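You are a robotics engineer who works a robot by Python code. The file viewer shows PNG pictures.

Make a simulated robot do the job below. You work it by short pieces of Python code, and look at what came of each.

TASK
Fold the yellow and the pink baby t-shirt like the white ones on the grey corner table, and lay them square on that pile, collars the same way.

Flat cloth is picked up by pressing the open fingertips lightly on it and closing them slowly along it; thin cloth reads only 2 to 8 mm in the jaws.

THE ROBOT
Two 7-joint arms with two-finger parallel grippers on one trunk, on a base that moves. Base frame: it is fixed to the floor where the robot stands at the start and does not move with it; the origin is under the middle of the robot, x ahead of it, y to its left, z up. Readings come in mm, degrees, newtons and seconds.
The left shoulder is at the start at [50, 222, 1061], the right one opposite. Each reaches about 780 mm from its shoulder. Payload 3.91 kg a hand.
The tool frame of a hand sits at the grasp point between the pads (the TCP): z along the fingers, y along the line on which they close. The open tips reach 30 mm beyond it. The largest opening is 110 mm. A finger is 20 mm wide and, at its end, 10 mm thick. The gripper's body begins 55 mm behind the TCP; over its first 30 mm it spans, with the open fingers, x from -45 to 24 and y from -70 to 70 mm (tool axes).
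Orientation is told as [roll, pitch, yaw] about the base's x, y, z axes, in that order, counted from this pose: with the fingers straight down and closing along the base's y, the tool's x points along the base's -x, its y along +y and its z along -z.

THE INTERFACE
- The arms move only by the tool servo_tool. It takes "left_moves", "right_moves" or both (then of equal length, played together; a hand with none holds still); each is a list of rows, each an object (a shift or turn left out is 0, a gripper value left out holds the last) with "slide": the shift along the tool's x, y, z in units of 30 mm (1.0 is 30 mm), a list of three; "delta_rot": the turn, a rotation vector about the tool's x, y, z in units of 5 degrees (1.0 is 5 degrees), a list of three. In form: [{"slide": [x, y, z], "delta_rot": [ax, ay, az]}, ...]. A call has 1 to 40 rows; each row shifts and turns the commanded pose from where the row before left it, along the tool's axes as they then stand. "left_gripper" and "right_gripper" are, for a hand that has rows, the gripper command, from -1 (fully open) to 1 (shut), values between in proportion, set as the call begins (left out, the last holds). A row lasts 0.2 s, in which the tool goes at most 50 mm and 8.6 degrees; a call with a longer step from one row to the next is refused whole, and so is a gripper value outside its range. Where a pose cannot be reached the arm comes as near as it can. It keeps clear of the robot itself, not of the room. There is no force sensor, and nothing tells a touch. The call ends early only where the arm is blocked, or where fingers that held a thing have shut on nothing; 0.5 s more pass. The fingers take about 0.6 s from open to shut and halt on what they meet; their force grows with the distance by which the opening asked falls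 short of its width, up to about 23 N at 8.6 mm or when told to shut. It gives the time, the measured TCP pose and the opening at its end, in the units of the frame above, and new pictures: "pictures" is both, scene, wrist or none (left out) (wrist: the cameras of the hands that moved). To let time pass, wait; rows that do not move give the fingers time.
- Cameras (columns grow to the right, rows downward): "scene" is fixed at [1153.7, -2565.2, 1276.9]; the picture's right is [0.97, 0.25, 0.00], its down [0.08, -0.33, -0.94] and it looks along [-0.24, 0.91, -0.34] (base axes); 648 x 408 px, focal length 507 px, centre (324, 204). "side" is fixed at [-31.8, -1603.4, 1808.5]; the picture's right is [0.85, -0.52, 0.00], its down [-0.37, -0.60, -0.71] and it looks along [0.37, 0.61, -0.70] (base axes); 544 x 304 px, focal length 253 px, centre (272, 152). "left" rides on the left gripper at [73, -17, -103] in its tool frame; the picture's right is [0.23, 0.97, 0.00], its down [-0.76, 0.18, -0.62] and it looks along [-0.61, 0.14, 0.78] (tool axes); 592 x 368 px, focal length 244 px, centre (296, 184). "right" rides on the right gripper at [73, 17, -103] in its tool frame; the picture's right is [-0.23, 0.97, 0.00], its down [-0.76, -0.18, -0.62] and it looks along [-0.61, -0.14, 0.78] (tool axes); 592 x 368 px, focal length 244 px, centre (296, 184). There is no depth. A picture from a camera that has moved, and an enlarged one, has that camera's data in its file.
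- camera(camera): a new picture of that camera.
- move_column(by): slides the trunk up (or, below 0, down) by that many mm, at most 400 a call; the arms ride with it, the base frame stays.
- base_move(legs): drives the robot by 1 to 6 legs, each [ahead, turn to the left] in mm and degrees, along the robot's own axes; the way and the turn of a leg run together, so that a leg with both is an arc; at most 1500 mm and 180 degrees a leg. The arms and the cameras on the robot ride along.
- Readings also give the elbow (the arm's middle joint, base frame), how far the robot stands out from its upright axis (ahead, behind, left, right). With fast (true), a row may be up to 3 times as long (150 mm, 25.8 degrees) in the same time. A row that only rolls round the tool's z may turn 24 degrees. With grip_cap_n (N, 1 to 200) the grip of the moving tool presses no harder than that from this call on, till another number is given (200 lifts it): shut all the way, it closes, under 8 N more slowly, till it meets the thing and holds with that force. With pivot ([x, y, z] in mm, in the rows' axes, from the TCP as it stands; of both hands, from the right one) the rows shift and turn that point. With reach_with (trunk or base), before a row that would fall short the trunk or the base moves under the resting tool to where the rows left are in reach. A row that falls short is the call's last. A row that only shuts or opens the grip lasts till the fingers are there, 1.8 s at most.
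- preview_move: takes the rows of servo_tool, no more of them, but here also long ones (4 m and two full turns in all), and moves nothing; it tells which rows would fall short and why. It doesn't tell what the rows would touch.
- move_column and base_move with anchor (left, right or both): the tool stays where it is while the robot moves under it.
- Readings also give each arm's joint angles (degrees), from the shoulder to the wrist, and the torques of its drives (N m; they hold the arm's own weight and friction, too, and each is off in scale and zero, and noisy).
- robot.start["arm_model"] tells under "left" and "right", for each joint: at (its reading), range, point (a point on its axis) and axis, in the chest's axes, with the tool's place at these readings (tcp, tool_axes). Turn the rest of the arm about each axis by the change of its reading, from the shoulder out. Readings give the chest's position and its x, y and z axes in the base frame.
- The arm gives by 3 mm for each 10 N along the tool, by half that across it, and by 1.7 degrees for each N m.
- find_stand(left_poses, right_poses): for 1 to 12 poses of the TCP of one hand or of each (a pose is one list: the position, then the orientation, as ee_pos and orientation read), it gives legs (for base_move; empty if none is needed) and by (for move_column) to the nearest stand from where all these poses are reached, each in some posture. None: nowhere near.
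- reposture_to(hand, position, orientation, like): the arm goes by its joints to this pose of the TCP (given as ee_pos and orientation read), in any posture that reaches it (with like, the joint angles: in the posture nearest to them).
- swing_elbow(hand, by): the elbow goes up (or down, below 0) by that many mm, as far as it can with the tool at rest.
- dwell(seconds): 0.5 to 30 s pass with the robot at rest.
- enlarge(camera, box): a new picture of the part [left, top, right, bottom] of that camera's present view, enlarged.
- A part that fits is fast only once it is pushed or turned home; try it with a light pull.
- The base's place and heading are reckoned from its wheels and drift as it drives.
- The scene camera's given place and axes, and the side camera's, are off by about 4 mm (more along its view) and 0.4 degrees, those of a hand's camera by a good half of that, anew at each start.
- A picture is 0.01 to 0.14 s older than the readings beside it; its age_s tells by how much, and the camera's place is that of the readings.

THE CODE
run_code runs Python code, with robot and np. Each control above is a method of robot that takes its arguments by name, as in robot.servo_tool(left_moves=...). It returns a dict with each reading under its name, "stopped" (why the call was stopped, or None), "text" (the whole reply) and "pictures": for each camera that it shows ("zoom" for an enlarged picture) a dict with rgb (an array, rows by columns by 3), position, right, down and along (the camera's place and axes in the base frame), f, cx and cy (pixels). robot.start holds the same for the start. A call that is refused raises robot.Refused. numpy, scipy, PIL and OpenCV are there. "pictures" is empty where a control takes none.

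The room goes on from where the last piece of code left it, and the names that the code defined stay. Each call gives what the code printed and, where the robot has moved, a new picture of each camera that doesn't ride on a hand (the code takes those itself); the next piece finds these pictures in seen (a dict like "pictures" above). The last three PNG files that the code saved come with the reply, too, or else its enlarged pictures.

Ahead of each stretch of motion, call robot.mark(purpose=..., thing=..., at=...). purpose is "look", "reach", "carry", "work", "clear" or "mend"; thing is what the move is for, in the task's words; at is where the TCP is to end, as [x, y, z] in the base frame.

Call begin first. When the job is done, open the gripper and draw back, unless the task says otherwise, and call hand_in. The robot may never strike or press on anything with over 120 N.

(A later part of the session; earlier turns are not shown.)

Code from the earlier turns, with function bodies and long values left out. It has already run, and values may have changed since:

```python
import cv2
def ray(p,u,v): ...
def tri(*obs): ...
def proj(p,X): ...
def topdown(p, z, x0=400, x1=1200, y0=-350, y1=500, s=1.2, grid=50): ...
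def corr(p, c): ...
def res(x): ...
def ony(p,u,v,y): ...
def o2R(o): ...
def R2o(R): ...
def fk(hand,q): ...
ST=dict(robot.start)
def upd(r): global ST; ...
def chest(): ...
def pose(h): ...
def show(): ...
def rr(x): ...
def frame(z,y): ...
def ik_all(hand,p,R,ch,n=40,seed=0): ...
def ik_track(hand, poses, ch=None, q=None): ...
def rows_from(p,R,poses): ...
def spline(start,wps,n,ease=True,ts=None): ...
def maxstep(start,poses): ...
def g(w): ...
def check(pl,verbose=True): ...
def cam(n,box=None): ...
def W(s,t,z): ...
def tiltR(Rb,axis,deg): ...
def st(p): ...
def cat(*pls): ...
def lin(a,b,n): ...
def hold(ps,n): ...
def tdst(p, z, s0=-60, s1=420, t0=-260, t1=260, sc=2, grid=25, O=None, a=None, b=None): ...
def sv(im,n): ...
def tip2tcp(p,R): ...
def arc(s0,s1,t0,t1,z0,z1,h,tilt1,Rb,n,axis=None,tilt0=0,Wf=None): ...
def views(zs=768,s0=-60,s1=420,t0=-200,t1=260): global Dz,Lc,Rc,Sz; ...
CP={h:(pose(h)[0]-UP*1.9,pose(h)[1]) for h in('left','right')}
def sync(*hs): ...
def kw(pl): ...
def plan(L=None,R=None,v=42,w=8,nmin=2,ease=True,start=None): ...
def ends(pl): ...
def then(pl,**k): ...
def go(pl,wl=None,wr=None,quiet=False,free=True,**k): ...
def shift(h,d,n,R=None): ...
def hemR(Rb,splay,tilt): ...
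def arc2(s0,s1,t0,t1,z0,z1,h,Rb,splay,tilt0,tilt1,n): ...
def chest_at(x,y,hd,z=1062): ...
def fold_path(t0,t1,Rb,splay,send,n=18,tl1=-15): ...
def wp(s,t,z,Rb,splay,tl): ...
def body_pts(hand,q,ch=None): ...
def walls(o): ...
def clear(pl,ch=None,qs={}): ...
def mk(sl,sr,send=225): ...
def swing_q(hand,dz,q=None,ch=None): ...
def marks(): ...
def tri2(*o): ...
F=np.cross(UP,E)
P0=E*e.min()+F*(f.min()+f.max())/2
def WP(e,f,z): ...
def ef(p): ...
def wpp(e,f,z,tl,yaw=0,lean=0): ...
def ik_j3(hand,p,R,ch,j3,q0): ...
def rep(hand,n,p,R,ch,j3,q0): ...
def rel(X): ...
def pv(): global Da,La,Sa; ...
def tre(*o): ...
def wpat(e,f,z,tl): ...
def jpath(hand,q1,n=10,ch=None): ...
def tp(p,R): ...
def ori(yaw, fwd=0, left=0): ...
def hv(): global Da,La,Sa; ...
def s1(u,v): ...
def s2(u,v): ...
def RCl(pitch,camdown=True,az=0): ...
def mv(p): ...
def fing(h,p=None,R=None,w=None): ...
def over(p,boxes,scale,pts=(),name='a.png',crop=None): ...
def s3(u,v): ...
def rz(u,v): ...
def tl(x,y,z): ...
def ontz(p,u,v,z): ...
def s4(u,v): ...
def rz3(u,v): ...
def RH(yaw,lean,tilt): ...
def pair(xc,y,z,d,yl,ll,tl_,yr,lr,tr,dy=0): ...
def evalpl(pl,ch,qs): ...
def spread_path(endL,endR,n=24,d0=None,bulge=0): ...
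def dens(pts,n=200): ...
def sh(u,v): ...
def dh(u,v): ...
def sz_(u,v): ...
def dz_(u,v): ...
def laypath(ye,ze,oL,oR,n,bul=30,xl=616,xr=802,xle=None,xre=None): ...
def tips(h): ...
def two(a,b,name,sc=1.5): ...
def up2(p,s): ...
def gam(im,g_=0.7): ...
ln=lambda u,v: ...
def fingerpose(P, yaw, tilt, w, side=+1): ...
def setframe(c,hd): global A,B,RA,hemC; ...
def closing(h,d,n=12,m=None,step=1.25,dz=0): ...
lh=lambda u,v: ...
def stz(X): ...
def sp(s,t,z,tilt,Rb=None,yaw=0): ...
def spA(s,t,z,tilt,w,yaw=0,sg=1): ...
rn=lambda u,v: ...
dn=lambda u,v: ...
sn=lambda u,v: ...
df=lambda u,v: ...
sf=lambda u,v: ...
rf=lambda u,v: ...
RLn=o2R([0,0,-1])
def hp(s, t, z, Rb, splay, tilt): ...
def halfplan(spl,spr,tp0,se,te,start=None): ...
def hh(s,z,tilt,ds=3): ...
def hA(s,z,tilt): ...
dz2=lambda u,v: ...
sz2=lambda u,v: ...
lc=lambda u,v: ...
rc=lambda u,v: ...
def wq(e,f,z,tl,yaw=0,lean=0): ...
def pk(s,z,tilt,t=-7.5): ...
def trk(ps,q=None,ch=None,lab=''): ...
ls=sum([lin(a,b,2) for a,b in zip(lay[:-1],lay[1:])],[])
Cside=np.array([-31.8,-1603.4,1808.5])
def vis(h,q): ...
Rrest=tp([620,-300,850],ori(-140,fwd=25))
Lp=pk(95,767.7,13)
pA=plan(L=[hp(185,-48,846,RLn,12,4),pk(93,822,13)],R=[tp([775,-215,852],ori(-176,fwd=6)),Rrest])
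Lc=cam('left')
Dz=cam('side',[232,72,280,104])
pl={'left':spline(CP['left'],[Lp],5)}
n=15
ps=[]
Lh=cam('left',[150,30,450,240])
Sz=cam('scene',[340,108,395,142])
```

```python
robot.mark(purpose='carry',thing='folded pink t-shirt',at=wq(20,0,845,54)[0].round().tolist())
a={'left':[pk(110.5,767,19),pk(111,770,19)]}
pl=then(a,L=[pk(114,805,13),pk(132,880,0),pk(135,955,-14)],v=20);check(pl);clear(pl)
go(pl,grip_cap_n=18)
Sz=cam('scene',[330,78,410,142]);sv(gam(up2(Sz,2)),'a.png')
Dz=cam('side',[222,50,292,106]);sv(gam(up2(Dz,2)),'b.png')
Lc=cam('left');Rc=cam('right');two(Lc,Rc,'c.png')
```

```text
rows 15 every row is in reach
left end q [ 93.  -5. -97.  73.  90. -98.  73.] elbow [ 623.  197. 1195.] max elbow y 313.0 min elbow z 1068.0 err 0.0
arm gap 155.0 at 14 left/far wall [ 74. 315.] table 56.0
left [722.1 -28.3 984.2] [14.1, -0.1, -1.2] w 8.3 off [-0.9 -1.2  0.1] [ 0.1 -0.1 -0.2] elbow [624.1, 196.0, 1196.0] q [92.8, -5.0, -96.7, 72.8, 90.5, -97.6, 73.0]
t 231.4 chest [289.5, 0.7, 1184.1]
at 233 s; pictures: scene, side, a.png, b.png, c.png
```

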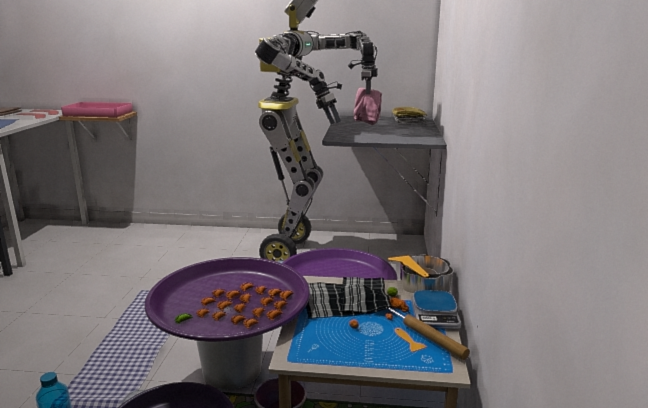

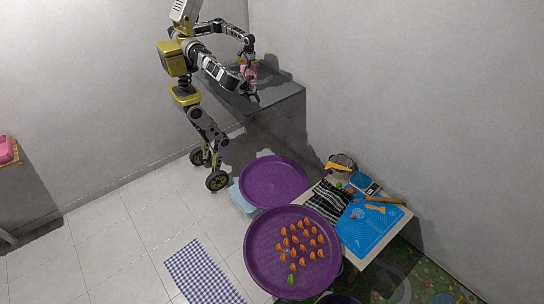

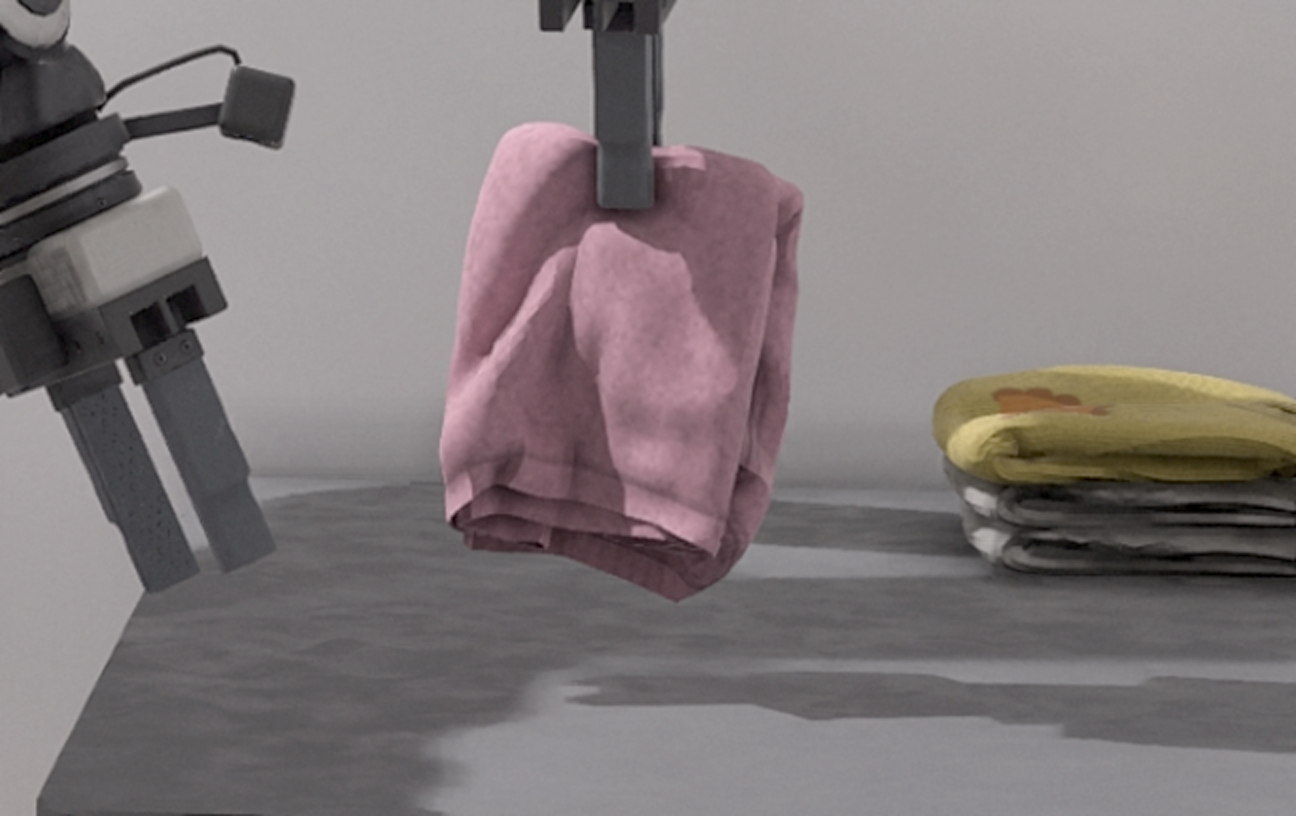

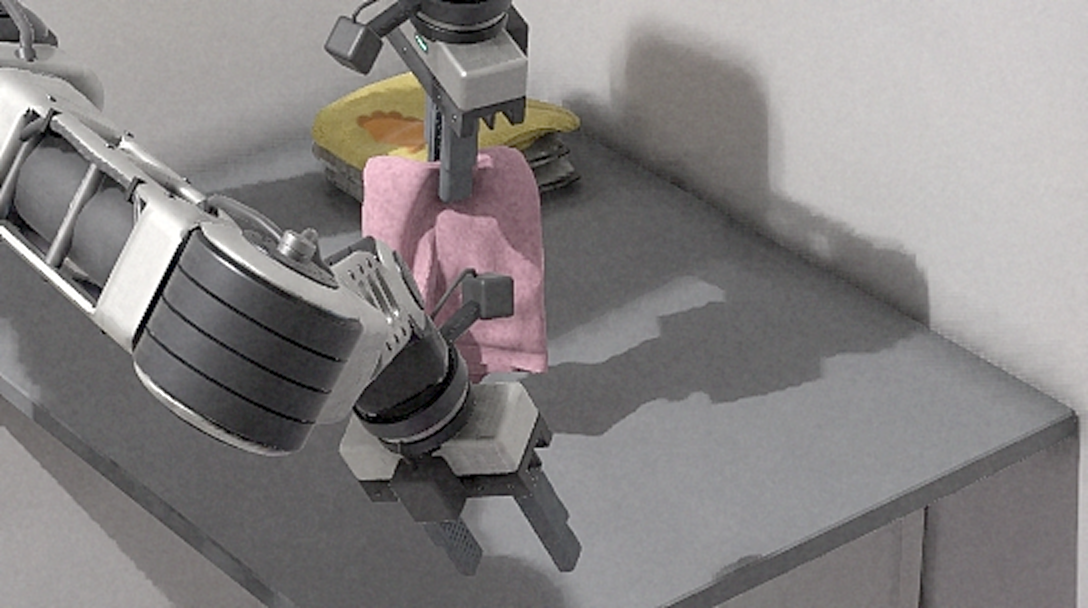

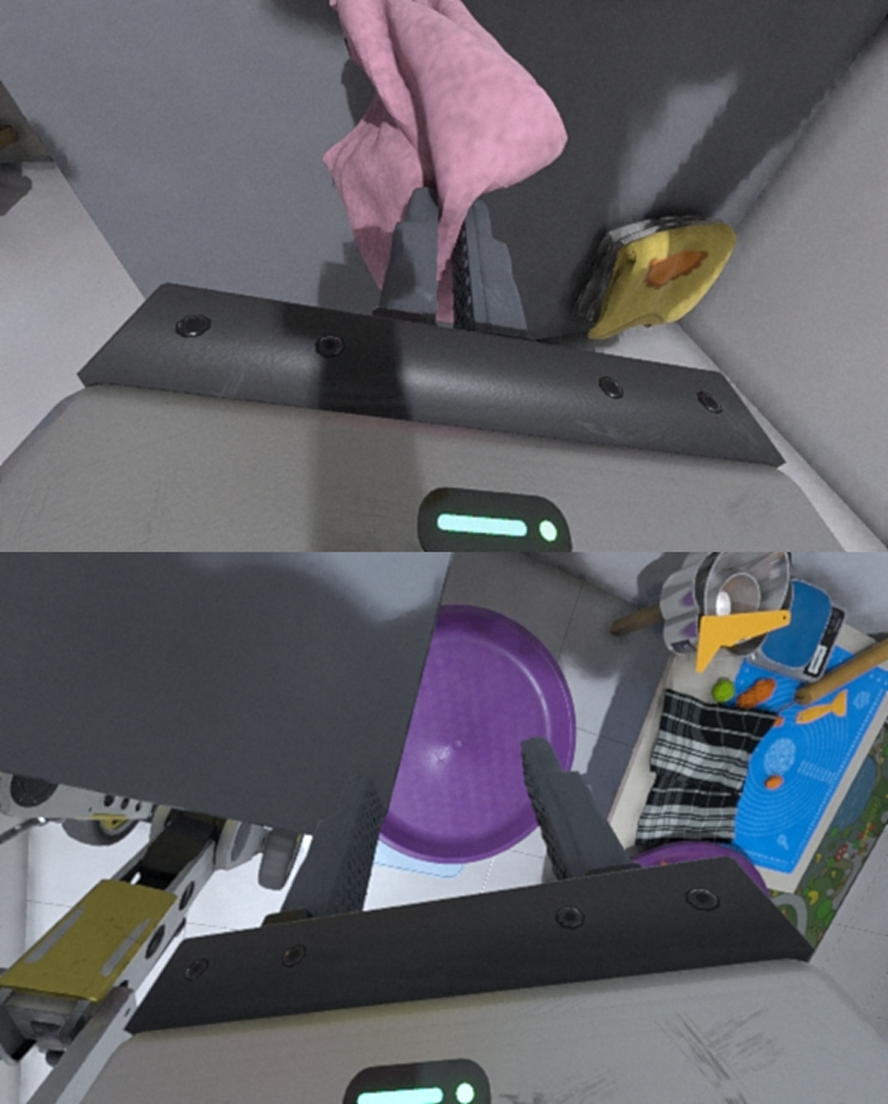

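```python
ch=chest();q0=np.array(ST['left_joint angles'])
for tgt,j3 in[(wq(150,-25,1005,34),0),(wq(170,-5,1005,34),0),(wq(170,-5,1005,34),-10)]:
    q=rep('left','t',*tgt,ch,j3,[64,8,4,48,-1,-76,-88])
    for u in np.linspace(0,1,9):
        qq=q0+(q-q0)*u;P,R,pts=fk('left',qq);P=ch[1]@P+ch[0];R=ch[1]@R;b=body_pts('left',qq)
        print(round(u,2),ef(P+30*R[:,2]),'z',R[:,2].round(2),'x',R[:,0].round(2),np.round(walls(b)))
```

```text
t err 0 [ 60   7   0  61   0 -88 -84] elbow [ 591.  274. 1054.] walls [81. 68.] lowest 994
0.0 [-170.8 -312.8  955.4] z [ 0.01  0.24 -0.97] x [-1.    0.02 -0.  ] [123. 331.]
0.12 [-140.1 -347.3  984.4] z [ 0.12  0.07 -0.99] x [-0.95  0.3  -0.09] [123. 305.]
0.25 [ -98.6 -363.8 1017.7] z [ 0.23 -0.07 -0.97] x [-0.83  0.5  -0.24] [123. 260.]
0.38 [ -48.  -358.4 1048.8] z [ 0.35 -0.17 -0.92] x [-0.68  0.64 -0.37] [123. 213.]
0.5 [   7.6 -329.5 1071.3] z [ 0.45 -0.2  -0.87] x [-0.52  0.73 -0.44] [123. 167.]
0.62 [  62.2 -277.8 1080. ] z [ 0.54 -0.17 -0.82] x [-0.4   0.81 -0.43] [123. 126.]
0.75 [ 108.5 -206.2 1071.7] z [ 0.59 -0.1  -0.8 ] x [-0.32  0.88 -0.35] [123.  94.]
0.88 [ 139.7 -119.8 1046. ] z [ 0.6   0.01 -0.8 ] x [-0.28  0.94 -0.19] [123.  74.]
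1.0 [ 150.  -25. 1005.] z [ 0.54  0.14 -0.83] x [-0.24  0.97 -0.  ] [81. 68.]
    t err 0 [ 64   9   0  53   2 -83 -86] elbow [ 598.  286. 1074.] walls [59. 50.] lowest 1014
0.0 [-170.8 -312.8  955.4] z [ 0.01  0.24 -0.97] x [-1.    0.02 -0.  ] [123. 331.]
0.12 [-132.1 -346.5  987.7] z [ 0.13  0.06 -0.99] x [-0.95  0.28 -0.1 ] [123. 298.]
0.25 [ -83.2 -359.7 1023.5] z [ 0.25 -0.08 -0.97] x [-0.84  0.47 -0.25] [123. 247.]
0.38 [ -26.7 -349.2 1055.7] z [ 0.36 -0.17 -0.92] x [-0.7   0.6  -0.39] [123. 196.]
0.5 [  32.4 -314.5 1077.9] z [ 0.47 -0.19 -0.86] x [-0.55  0.7  -0.46] [123. 147.]
0.62 [  87.8 -257.5 1085.1] z [ 0.55 -0.16 -0.82] x [-0.44  0.78 -0.44] [123. 105.]
0.75 [ 132.8 -182.8 1074.8] z [ 0.6  -0.08 -0.8 ] x [-0.36  0.87 -0.35] [123.  74.]
0.88 [ 161.6  -96.4 1047.2] z [ 0.6   0.03 -0.8 ] x [-0.3   0.93 -0.19] [115.  55.]
1.0 [ 170.   -5. 1005.] z [ 0.54  0.14 -0.83] x [-0.24  0.97 -0.  ] [59. 50.]
    t err 0 [ 65  14 -10  53  11 -83 -81] elbow [ 593.  307. 1078.] walls [59. 50.] lowest 1018
0.0 [-170.8 -312.8  955.4] z [ 0.01  0.24 -0.97] x [-1.    0.02 -0.  ] [123. 331.]
0.12 [-131.5 -339.4  981.6] z [ 0.11  0.08 -0.99] x [-0.96  0.27 -0.08] [123. 298.]
0.25 [ -83.1 -347.9 1010.1] z [ 0.21 -0.05 -0.98] x [-0.87  0.45 -0.21] [123. 247.]
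0.38 [ -28.3 -335.7 1035.7] z [ 0.32 -0.13 -0.94] x [-0.74  0.59 -0.34] [123. 196.]
0.5 [  28.6 -302.2 1053.6] z [ 0.42 -0.16 -0.89] x [-0.6   0.69 -0.41] [123. 148.]
0.62 [  82.  -248.7 1060.3] z [ 0.5  -0.14 -0.85] x [-0.47  0.78 -0.41] [123. 107.]
0.75 [ 126.5 -178.1 1054.2] z [ 0.56 -0.07 -0.83] x [-0.38  0.87 -0.33] [112.  76.]
0.88 [ 157.   -95.2 1035.2] z [ 0.57  0.03 -0.82] x [-0.31  0.93 -0.18] [96. 56.]
1.0 [ 170.   -5. 1005.] z [ 0.54  0.14 -0.83] x [-0.24  0.97 -0.  ] [59. 50.]
at 233 s; pictures: none, as the robot has not moved
```

```python
mid=wq(95,-135,1000,32,yaw=12)
pl=plan(L=[mid],v=26,w=6);check(pl);clear(pl)
q=ik_track('left',pl['left'])[-1][0]
for sw in(-100,-130,-160):
    qs_=swing_q('left',sw,q);print(sw,qs_.round(),(ch[1]@fk('left',qs_)[2][3]+ch[0]).round())
    trk(spline(mid,[wq(175,0,995,34)],6)+ls,qs_,lab='   on')
```

```text
rows 16 every row is in reach
left end q [  99.   22. -106.   67.   72.  -70.  -16.] elbow [ 602.  334. 1224.] max elbow y 334.0 min elbow z 1198.0 err 0.0
arm gap 162.0 at 0 left/far wall [ 55. 108.] table 139.0
-100 [ 76.  20. -64.  67.  41. -89. -29.] [ 601.  326. 1124.]
   on err 0.0 walls [-120.   33.] at [23  7] low 834 maxdq 12.0 q end [ 43.  62. -59. 124.  25. -75. -18.] elbow [ 427.  485. 1078.]
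-130 [ 69.  16. -50.  67.  29. -94. -35.] [ 599.  308. 1094.]
   on err 0.0 walls [-104.   33.] at [23  7] low 834 maxdq 12.0 q end [ 29.  55. -40. 124.  22. -80. -28.] elbow [ 413.  467. 1033.]
-160 [ 63.   9. -34.  67.  14. -97. -44.] [ 596.  275. 1064.]
   on err 0.0 walls [-51.  33.] at [23  7] low 834 maxdq 14.0 q end [ 15.  39. -20. 124.  14. -86. -46.] elbow [396. 411. 961.]
at 233 s; pictures: scene, side
```

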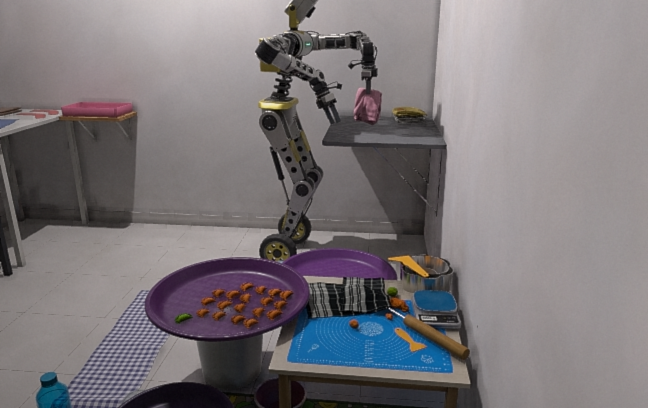

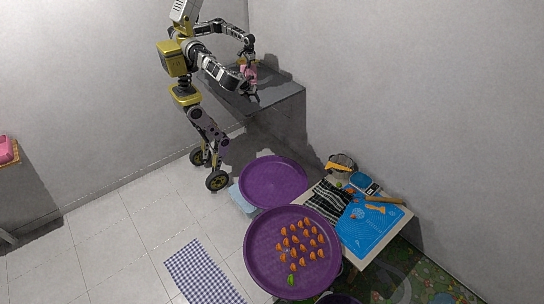

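```python
for mid,via in[(wq(170,-60,1000,33),wq(60,-225,992,26,yaw=32)),(wq(175,-35,1000,33),wq(75,-215,992,26,yaw=30)),(wq(180,-10,1000,33),wq(85,-205,992,26,yaw=28))]:
    pl=plan(L=[via,mid],v=28,w=6);print('rows',len(pl['left']));q=trk(pl['left'],lab='carry')
    for sw in(-160,-220):
        qs_=swing_q('left',sw,q);print(' ',sw,qs_.round(),(ch[1]@fk('left',qs_)[2][3]+ch[0]).round())
        trk(spline(mid,[wq(180,0,990,34)],3)+ls,qs_,lab='   on')
```

```text
rows 19
carry err 0.0 walls [38. 43.] at [18 18] low 1014 maxdq 8.0 q end [  95.   25. -102.   48.   80.  -59.  -51.] elbow [ 597.  351. 1203.]
  -160 [ 64.   2.   1.  51.  -5. -82. -82.] [ 603.  252. 1074.]
   on err 0.0 walls [53. 33.] at [4 4] low 832 maxdq 17.0 q end [ 10.   1.   5. 124.  -4. -89. -85.] elbow [397. 237. 894.]
  -220 [ 62.   2.   1.  55.  -5. -82. -82.] [ 598.  251. 1062.]
   on err 0.0 walls [53. 33.] at [4 4] low 832 maxdq 17.0 q end [ 10.   1.   5. 124.  -4. -89. -85.] elbow [397. 237. 894.]
rows 20
carry err 0.0 walls [27. 40.] at [19 19] low 1014 maxdq 8.0 q end [  94.   28. -101.   47.   81.  -58.  -55.] elbow [ 592.  361. 1201.]
  -160 [ 65.   4.   2.  51.  -3. -82. -85.] [ 602.  265. 1075.]
   on err 0.0 walls [53. 33.] at [4 4] low 832 maxdq 17.0 q end [ 10.   1.   5. 124.  -4. -89. -85.] elbow [397. 238. 894.]
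  -220 [ 62.   4.   2.  55.  -3. -82. -85.] [ 597.  264. 1063.]
   on err 0.0 walls [53. 33.] at [4 4] low 832 maxdq 17.0 q end [ 10.   1.   5. 124.  -4. -89. -85.] elbow [397. 237. 894.]
rows 22
carry err 0.0 walls [18. 38.] at [21 21] low 1014 maxdq 8.0 q end [  94.   29. -100.   45.   82.  -57.  -59.] elbow [ 588.  369. 1199.]
  -160 [ 65.   7.   3.  50.  -2. -81. -87.] [ 601.  277. 1077.]
   on err 0.0 walls [53. 33.] at [4 4] low 832 maxdq 17.0 q end [ 10.   1.   5. 124.  -4. -89. -85.] elbow [397. 238. 894.]
  -220 [ 62.   7.   3.  54.  -2. -81. -87.] [ 596.  276. 1065.]
   on err 0.0 walls [53. 33.] at [4 4] low 832 maxdq 17.0 q end [ 10.   1.   5. 124.  -4. -89. -85.] elbow [397. 237. 894.]
at 233 s; pictures: none, as the robot has not moved
```

```python
mid=wq(165,-65,1002,33);via=wq(55,-228,992,26,yaw=32)
pl=plan(L=[via,mid],v=28,w=6);check(pl);clear(pl)
go(pl)
print(walls(body_pts('left',ST['left_joint angles'])))
r=upd(robot.swing_elbow(hand='left',by=-160));print(r['text'][:300]);sync('left');print(ST['left_elbow'],ST['left_joint angles'],ef(tips('left')),ST['left_width'])
Sz=cam('scene',[375,70,445,130]);sv(gam(up2(Sz,2)),'a.png')
Dz=cam('side',[228,32,284,76]);sv(gam(up2(Dz,2)),'b.png')
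Lc=cam('left');sv(gam(up2(Lc,2)),'c.png')
```

```text
rows 19 every row is in reach
left end q [  95.   26. -102.   50.   79.  -59.  -49.] elbow [ 596.  353. 1206.] max elbow y 353.0 min elbow z 1198.0 err 0.0
arm gap 162.0 at 0 left/far wall [35. 47.] table 139.0
left [ 972.   298.  1026.3] [33.0, 0.1, -75.8] w 7.6 off [-0.7  1.  -0.9] [0.1 0.  0.2] elbow [595.0, 354.0, 1205.0] q [95.2, 26.0, -102.2, 50.5, 78.7, -59.1, -48.8]
t 236.9 chest [289.5, 0.8, 1184.6]
(np.float64(34.480229454065665), np.float64(47.62975182326028))
clock: 239.6
left_ee_pos: [971.7, 298.0, 1026.6]
left_orientation: [33.0, 0.1, -75.8]
left_width: 7.6
left_joint angles: [65.5, 5.6, -8.1, 50.5, 3.0, -83.3, -77.4]
left_joint torques: [14.03, 0.13, 0.04, 6.43, 0.02, 0.39, 0.01]
left_elbow: [603.0, 267.0, 1080.0]
left hand out of reach, approached as
[603.0, 267.0, 1080.0] [65.5, 5.6, -8.1, 50.5, 3.0, -83.3, -77.4] [ 164.3  -63.7 1001.4] 7.6
at 240 s; pictures: scene, side, a.png, b.png, c.png
```

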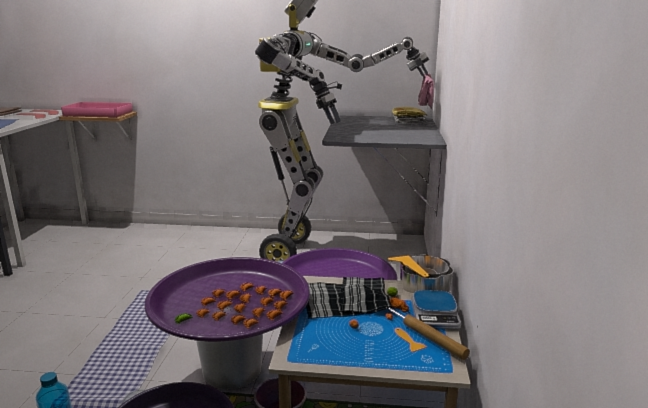

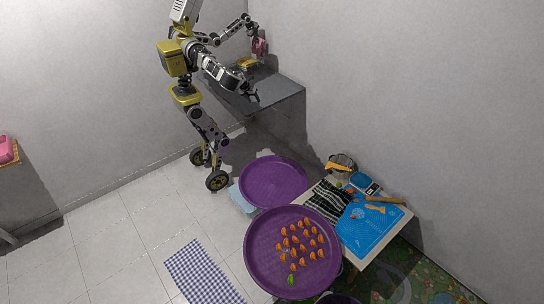

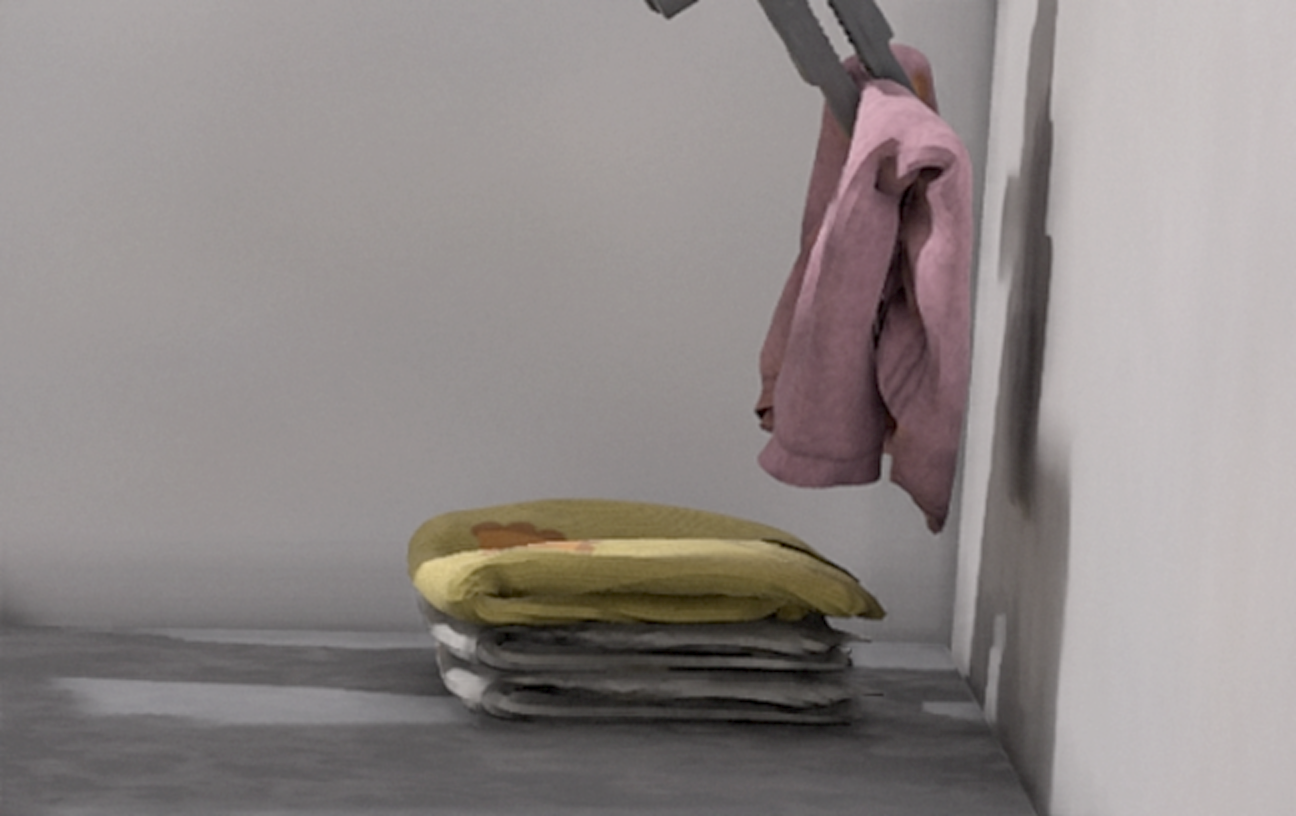

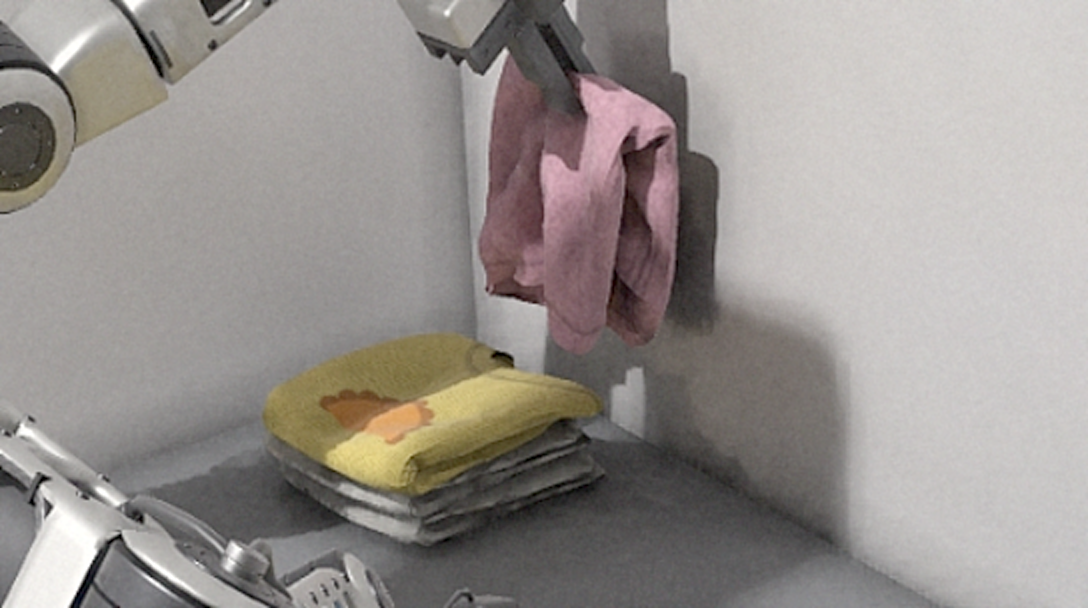

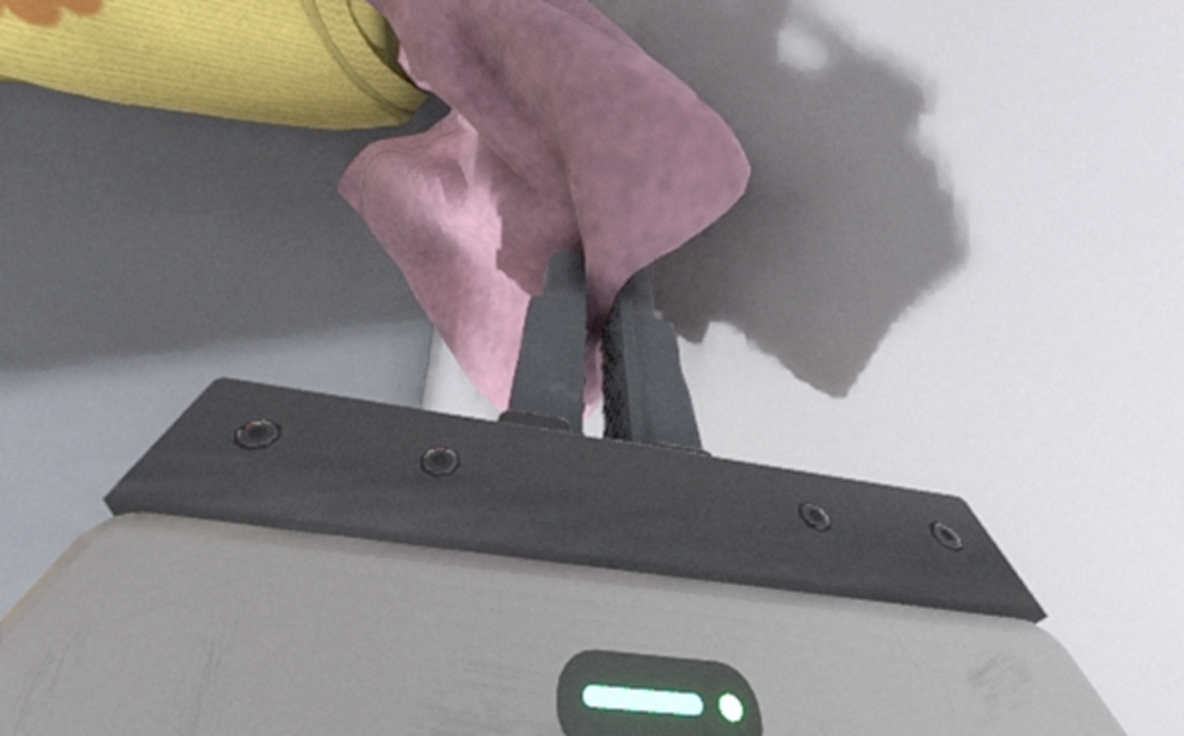

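```python
import inspect
show()
S0=cam('scene');D0=cam('side');Lc=cam('left');Rc=cam('right')
c=proj(S0,WP(120,-30,900));print(c)
Sz=cam('scene',[int(c[0]-54),int(c[1]-34),int(c[0]+54),int(c[1]+34)])
c=proj(D0,WP(120,-30,900));print(c)
Dz=cam('side',[int(c[0]-45),int(c[1]-25),int(c[0]+45),int(c[1]+25)])
print(Sz['rgb'].shape,Dz['rgb'].shape)
sv(up2(Sz,2),'a.png');sv(up2(Dz,2),'b.png');two(Lc,Rc,'c.png')
```

```text
stopped None
clock 239.6
left_ee_pos [971.7, 298.0, 1026.6]
left_orientation [33.0, 0.1, -75.8]
left_width 7.6
left_joint angles [65.5, 5.6, -8.1, 50.5, 3.0, -83.3, -77.4]
left_elbow [603.0, 267.0, 1080.0]
right_ee_pos [608.2, -299.6, 878.2]
right_orientation [16.4, 19.0, -137.6]
right_width 60.3
right_joint angles [70.9, 90.8, -108.8, 140.4, -146.6, 56.1, 32.2]
right_elbow [380.0, -515.0, 1174.0]
robot x, y, heading [286.8, 3.6, 3.5]
chest position [289.5, 0.9, 1184.7]
[416.92138403  97.10722544]
[252.10339949  51.38816663]
(408, 648, 3) (304, 544, 3)
at 240 s; pictures: a.png, b.png, c.png
```

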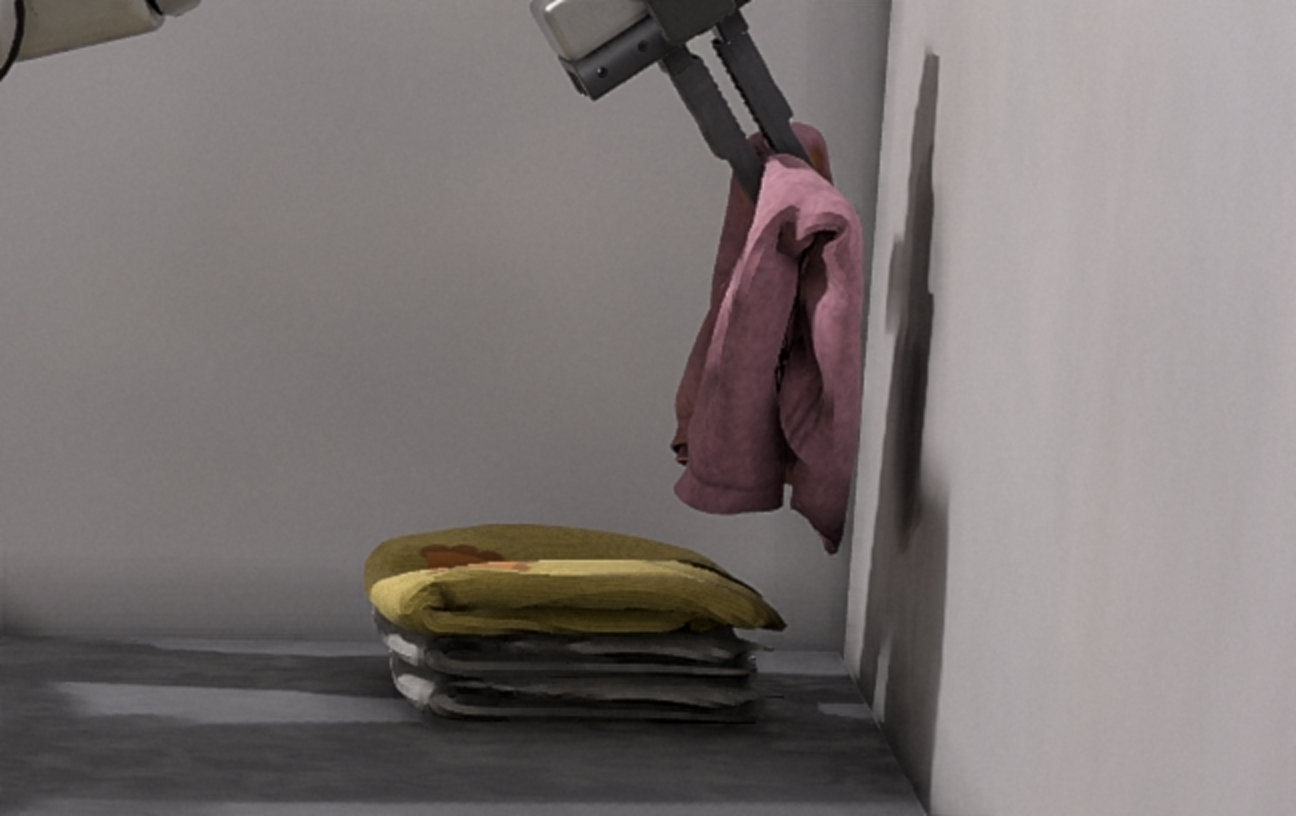

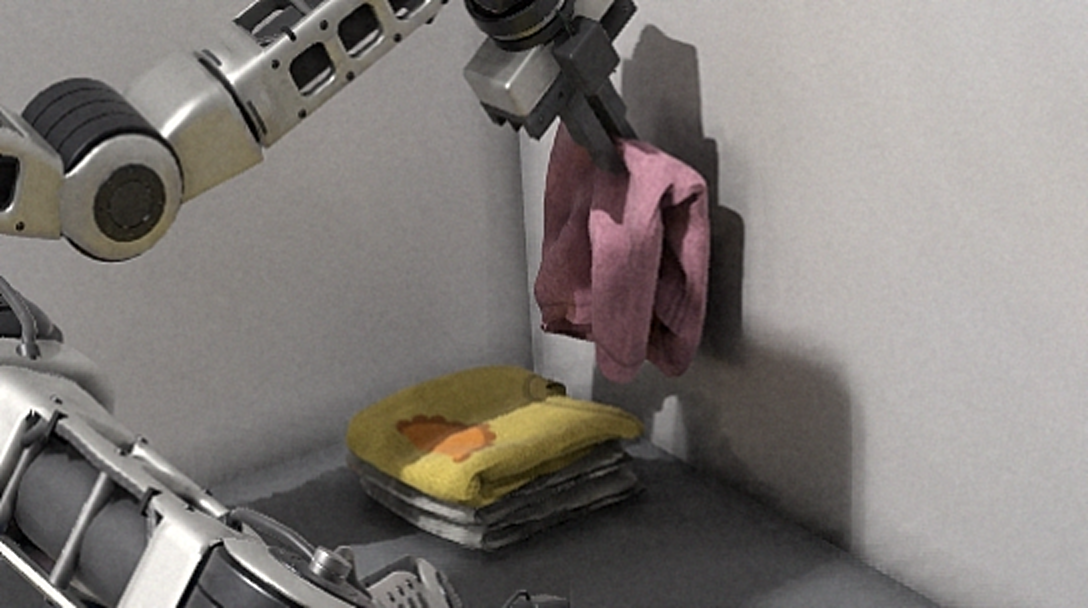

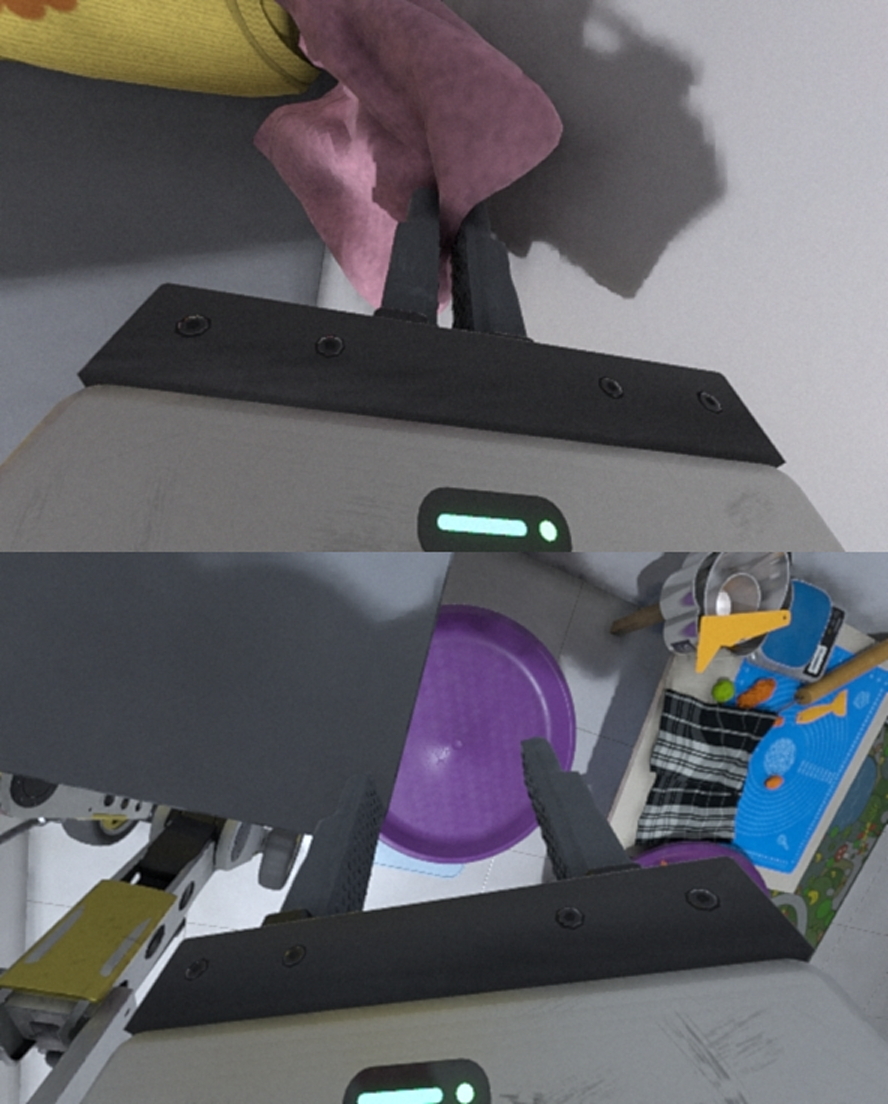

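```python
def T2(s,d): return tre((Sz,s[0]/2,s[1]/2),(Dz,d[0]/2,d[1]/2))
print('left hem corner',T2((680,458),(546,328)))
print('right hem low',T2((730,513),(620,381)))
print('right hem corner',T2((676,493),(598,368)))
print('collar tip',T2((832,552),(677,376)))
print('right top',T2((800,215),(680,185)))
print('left top',T2((810,125),(565,127)))
print('yellow collar right',T2((784,628),(642,430)))
print('yellow nose right',T2((432,600),(476,487)))
print('white nose right',T2((430,712),(484,545)))
print('white collar right',T2((755,718),(640,486)))
for (u,v) in [(490,524),(600,530),(690,550),(750,585),(365,575)]:
    o,d=ray(Sz,u/2,v/2)
    for f in (60,30,0):
        t=(f-(o-P0)@F)/(d@F);print((u,v),f,ef(o+t*d),end=' | ')
    print()
for (u,v) in [(550,560),(650,560),(720,570),(760,600)]:
    o,d=ray(Sz,u/2,v/2)
    for f in (-10,-30,-50):
        t=(f-(o-P0)@F)/(d@F);print((u,v),f,ef(o+t*d),end=' | ')
    print()
```

```text
left hem corner (array([134.2, -12.6, 875.9]), [0.7, 0.7])
right hem low (array([145.2, -79.4, 857.6]), [2.6, 2.6])
right hem corner (array([122.1, -79.9, 870.2]), [1.6, 1.6])
collar tip (array([193.6, -85.5, 844.1]), [1.0, 1.0])
right top (array([ 160.6, -127.9,  999.4]), [1.8, 1.8])
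left top (array([ 1.7960e+02, -4.0000e-01,  1.0143e+03]), [12.8, 12.8])
yellow collar right (array([177.1, -65.1, 804.3]), [0.9, 0.9])
yellow nose right (array([ 13.6, -68.4, 817.4]), [0.7, 0.7])
white nose right (array([ 17.6, -65.6, 767.9]), [2.7, 2.7])
white collar right (array([166.3, -71.7, 765.2]), [0.8, 0.8])
(490, 524) 60 [ 57.6  60.  833.6] | (490, 524) 30 [ 53.2  30.  838.1] | (490, 524) 0 [ 48.9  -0.  842.6] | 
(600, 530) 60 [110.5  60.  830.9] | (600, 530) 30 [105.6  30.  835.4] | (600, 530) 0 [100.7  -0.  839.9] | 
(690, 550) 60 [154.2  60.  821.5] | (690, 550) 30 [148.9  30.  826.1] | (690, 550) 0 [143.5   0.  830.7] | 
(750, 585) 60 [184.1  60.  804.8] | (750, 585) 30 [178.5  30.  809.6] | (750, 585) 0 [172.8  -0.  814.4] | 
(365, 575) 60 [ -1.2  60.  809. ] | (365, 575) 30 [ -4.9  30.  813.8] | (365, 575) 0 [ -8.7  -0.  818.5] | 
(550, 560) -10 [ 76.4 -10.  827.4] | (550, 560) -30 [ 73.3 -30.  830.5] | (550, 560) -50 [ 70.2 -50.  833.6] | 
(650, 560) -10 [123.3 -10.  827.5] | (650, 560) -30 [119.9 -30.  830.7] | (650, 560) -50 [116.4 -50.  833.8] | 
(720, 570) -10 [156.4 -10.  823. ] | (720, 570) -30 [152.7 -30.  826.1] | (720, 570) -50 [149.1 -50.  829.3] | 
(760, 600) -10 [176.1 -10.  809. ] | (760, 600) -30 [172.3 -30.  812.2] | (760, 600) -50 [168.5 -50.  815.5] |
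at 240 s; pictures: none, as the robot has not moved
```

```python
def crop(p,b,s,g=0.75):
    im=cv2.resize(p['rgb'][b[1]:b[3],b[0]:b[2]],None,fx=s,fy=s,interpolation=cv2.INTER_CUBIC)
    return (255*(im/255.)**g).astype(np.uint8)
def drawv(im,p,b,s,pts,col):
    for (e,f) in pts:
        u=(proj(p,np.array([WP(e,f,1000),WP(e,f,850)]))-np.array(b[:2]))*s
        cv2.line(im,tuple(u[0].astype(int)),tuple(u[1].astype(int)),col,1)
b1=(240,40,390,220);im1=crop(Dz,b1,5);drawv(im1,Dz,b1,5,[(164,-64),(164,-134),(164,6)],(0,255,255))
b2=(310,40,460,290);im2=crop(Sz,b2,3.6);drawv(im2,Sz,b2,3.6,[(164,-64),(164,-134),(164,6)],(0,255,255))
sv(np.hstack([im1,im2]),'a.png')
sv((255*(up2(Lc,2)/255.)**0.7).astype(np.uint8),'b.png')
```

```text
at 240 s; pictures: a.png, b.png
```

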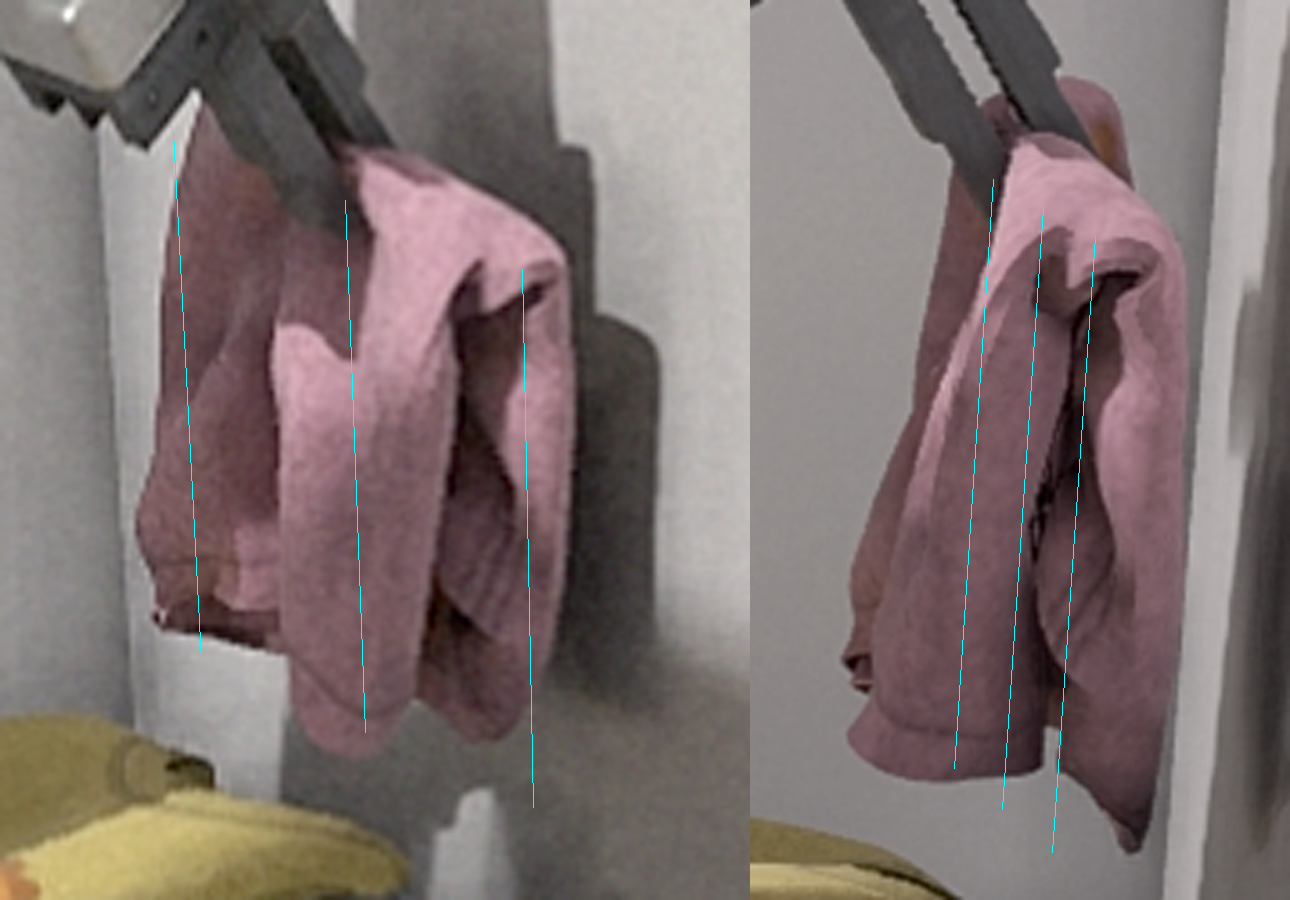

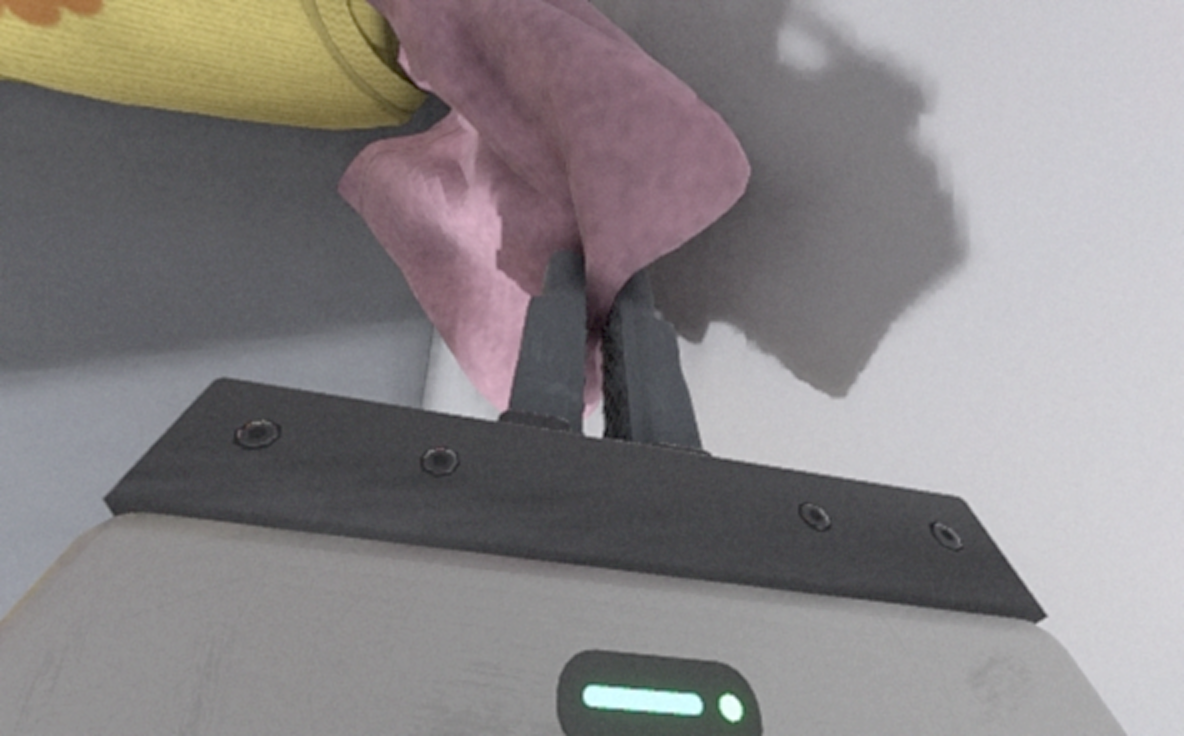

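```python
sync()
p1=plan(L=[wq(180,-28,997,34),wq(188,-7,982,35),wq(189,-5,955,35)],v=22,w=5)
check(p1);clear(p1)
q1=trk(p1['left'])
lay=[wq(160,-3,949,38),wq(125,-1,942,42),wq(95,0,928,46),wq(62,1,903,50),wq(42,2,878,53),wq(30,2,858,54),wq(24,2,848,54)]
p2=plan(L=lay,v=18,w=5,start={'left':p1['left'][-1]})
print(len(p2['left']));q2=trk(p2['left'],q1)
for P_,R_ in p1['left']: print(ef(P_+30*R_[:,2]))
```

```text
rows 6 every row is in reach
left end q [ 64.  11.  -5.  42.   6. -71. -84.] elbow [ 596.  294. 1074.] max elbow y 294.0 min elbow z 1074.0 err 0.0
arm gap 324.0 at 0 left/far wall [57. 33.] table 139.0
 err 0.0 walls [57. 33.] at [4 5] low 980 maxdq 3.0 q end [ 64.  11.  -5.  42.   6. -71. -84.] elbow [ 596.  294. 1074.]
15
 err 0.0 walls [58. 42.] at [0 0] low 837 maxdq 7.0 q end [  8.  12.  -1. 102.  -2. -57. -73.] elbow [385. 289. 899.]
[ 168.9  -53.6 1001.1]
[175.5 -38.9 999.6]
[182.5 -21.7 994.7]
[187.6  -8.  983.8]
[189.   -4.4 967.9]
[189.  -5. 955.]
at 240 s; pictures: scene, side
```

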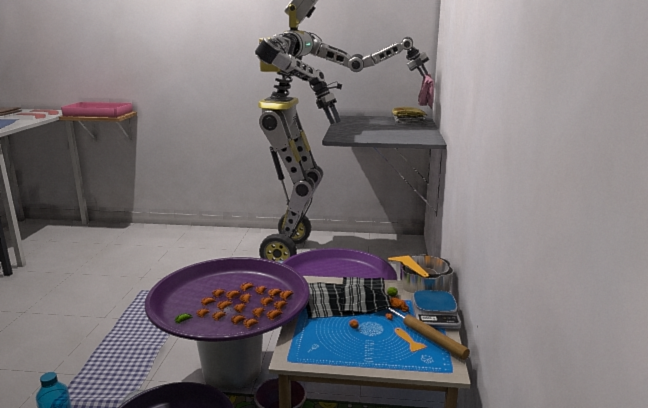

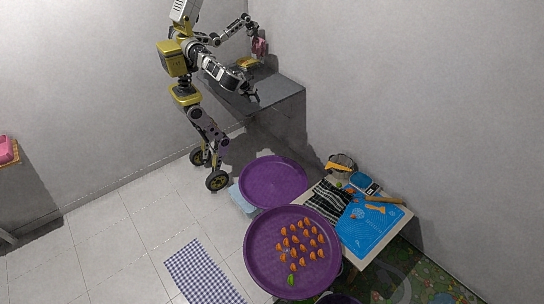

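```python
robot.mark(purpose='carry',thing='folded pink t-shirt',at=[float(x) for x in lay[-1][0].round()])
r=go(p1,grip_cap_n=18)
show();print(ef(tips('left')))
c=proj(S0,WP(120,0,870));SB=[int(c[0]-54),int(c[1]-34),int(c[0]+54),int(c[1]+34)]
c=proj(D0,WP(110,0,870));DB=[int(c[0]-45),int(c[1]-25),int(c[0]+45),int(c[1]+25)]
def look3(g=0.8):
    global Sz,Dz,Lc
    Sz=cam('scene',SB);Dz=cam('side',DB);Lc=cam('left')
    G=lambda im:(255*(im/255.)**g).astype(np.uint8)
    sv(G(up2(Sz,2)),'a.png');sv(G(up2(Dz,2)),'b.png');sv(G(up2(Lc,2)),'c.png')
look3()
```

```text
left [981.4 360.7 979. ] [34.9, 0.0, -75.9] w 7.6 off [ 0.8 -0.1 -0.6] [-0.   0.1  0.1] elbow [596.0, 294.0, 1076.0] q [64.4, 10.8, -6.1, 41.5, 6.5, -71.0, -83.2]
t 241.7 chest [289.5, 0.8, 1184.7]
stopped None
clock 241.7
left_ee_pos [981.4, 360.7, 979.0]
left_orientation [34.9, 0.0, -75.9]
left_width 7.6
left_joint angles [64.4, 10.8, -6.1, 41.5, 6.5, -71.0, -83.2]
left_elbow [596.0, 294.0, 1076.0]
right_ee_pos [608.2, -299.7, 878.1]
right_orientation [16.4, 19.0, -137.7]
right_width 60.3
right_joint angles [70.9, 90.8, -108.8, 140.4, -146.6, 56.1, 32.2]
right_elbow [380.0, -515.0, 1174.0]
robot x, y, heading [286.8, 3.6, 3.5]
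chest position [289.5, 0.8, 1184.7]
[189.7  -5.3 954.4]
at 242 s; pictures: scene, side, a.png, b.png, c.png
```

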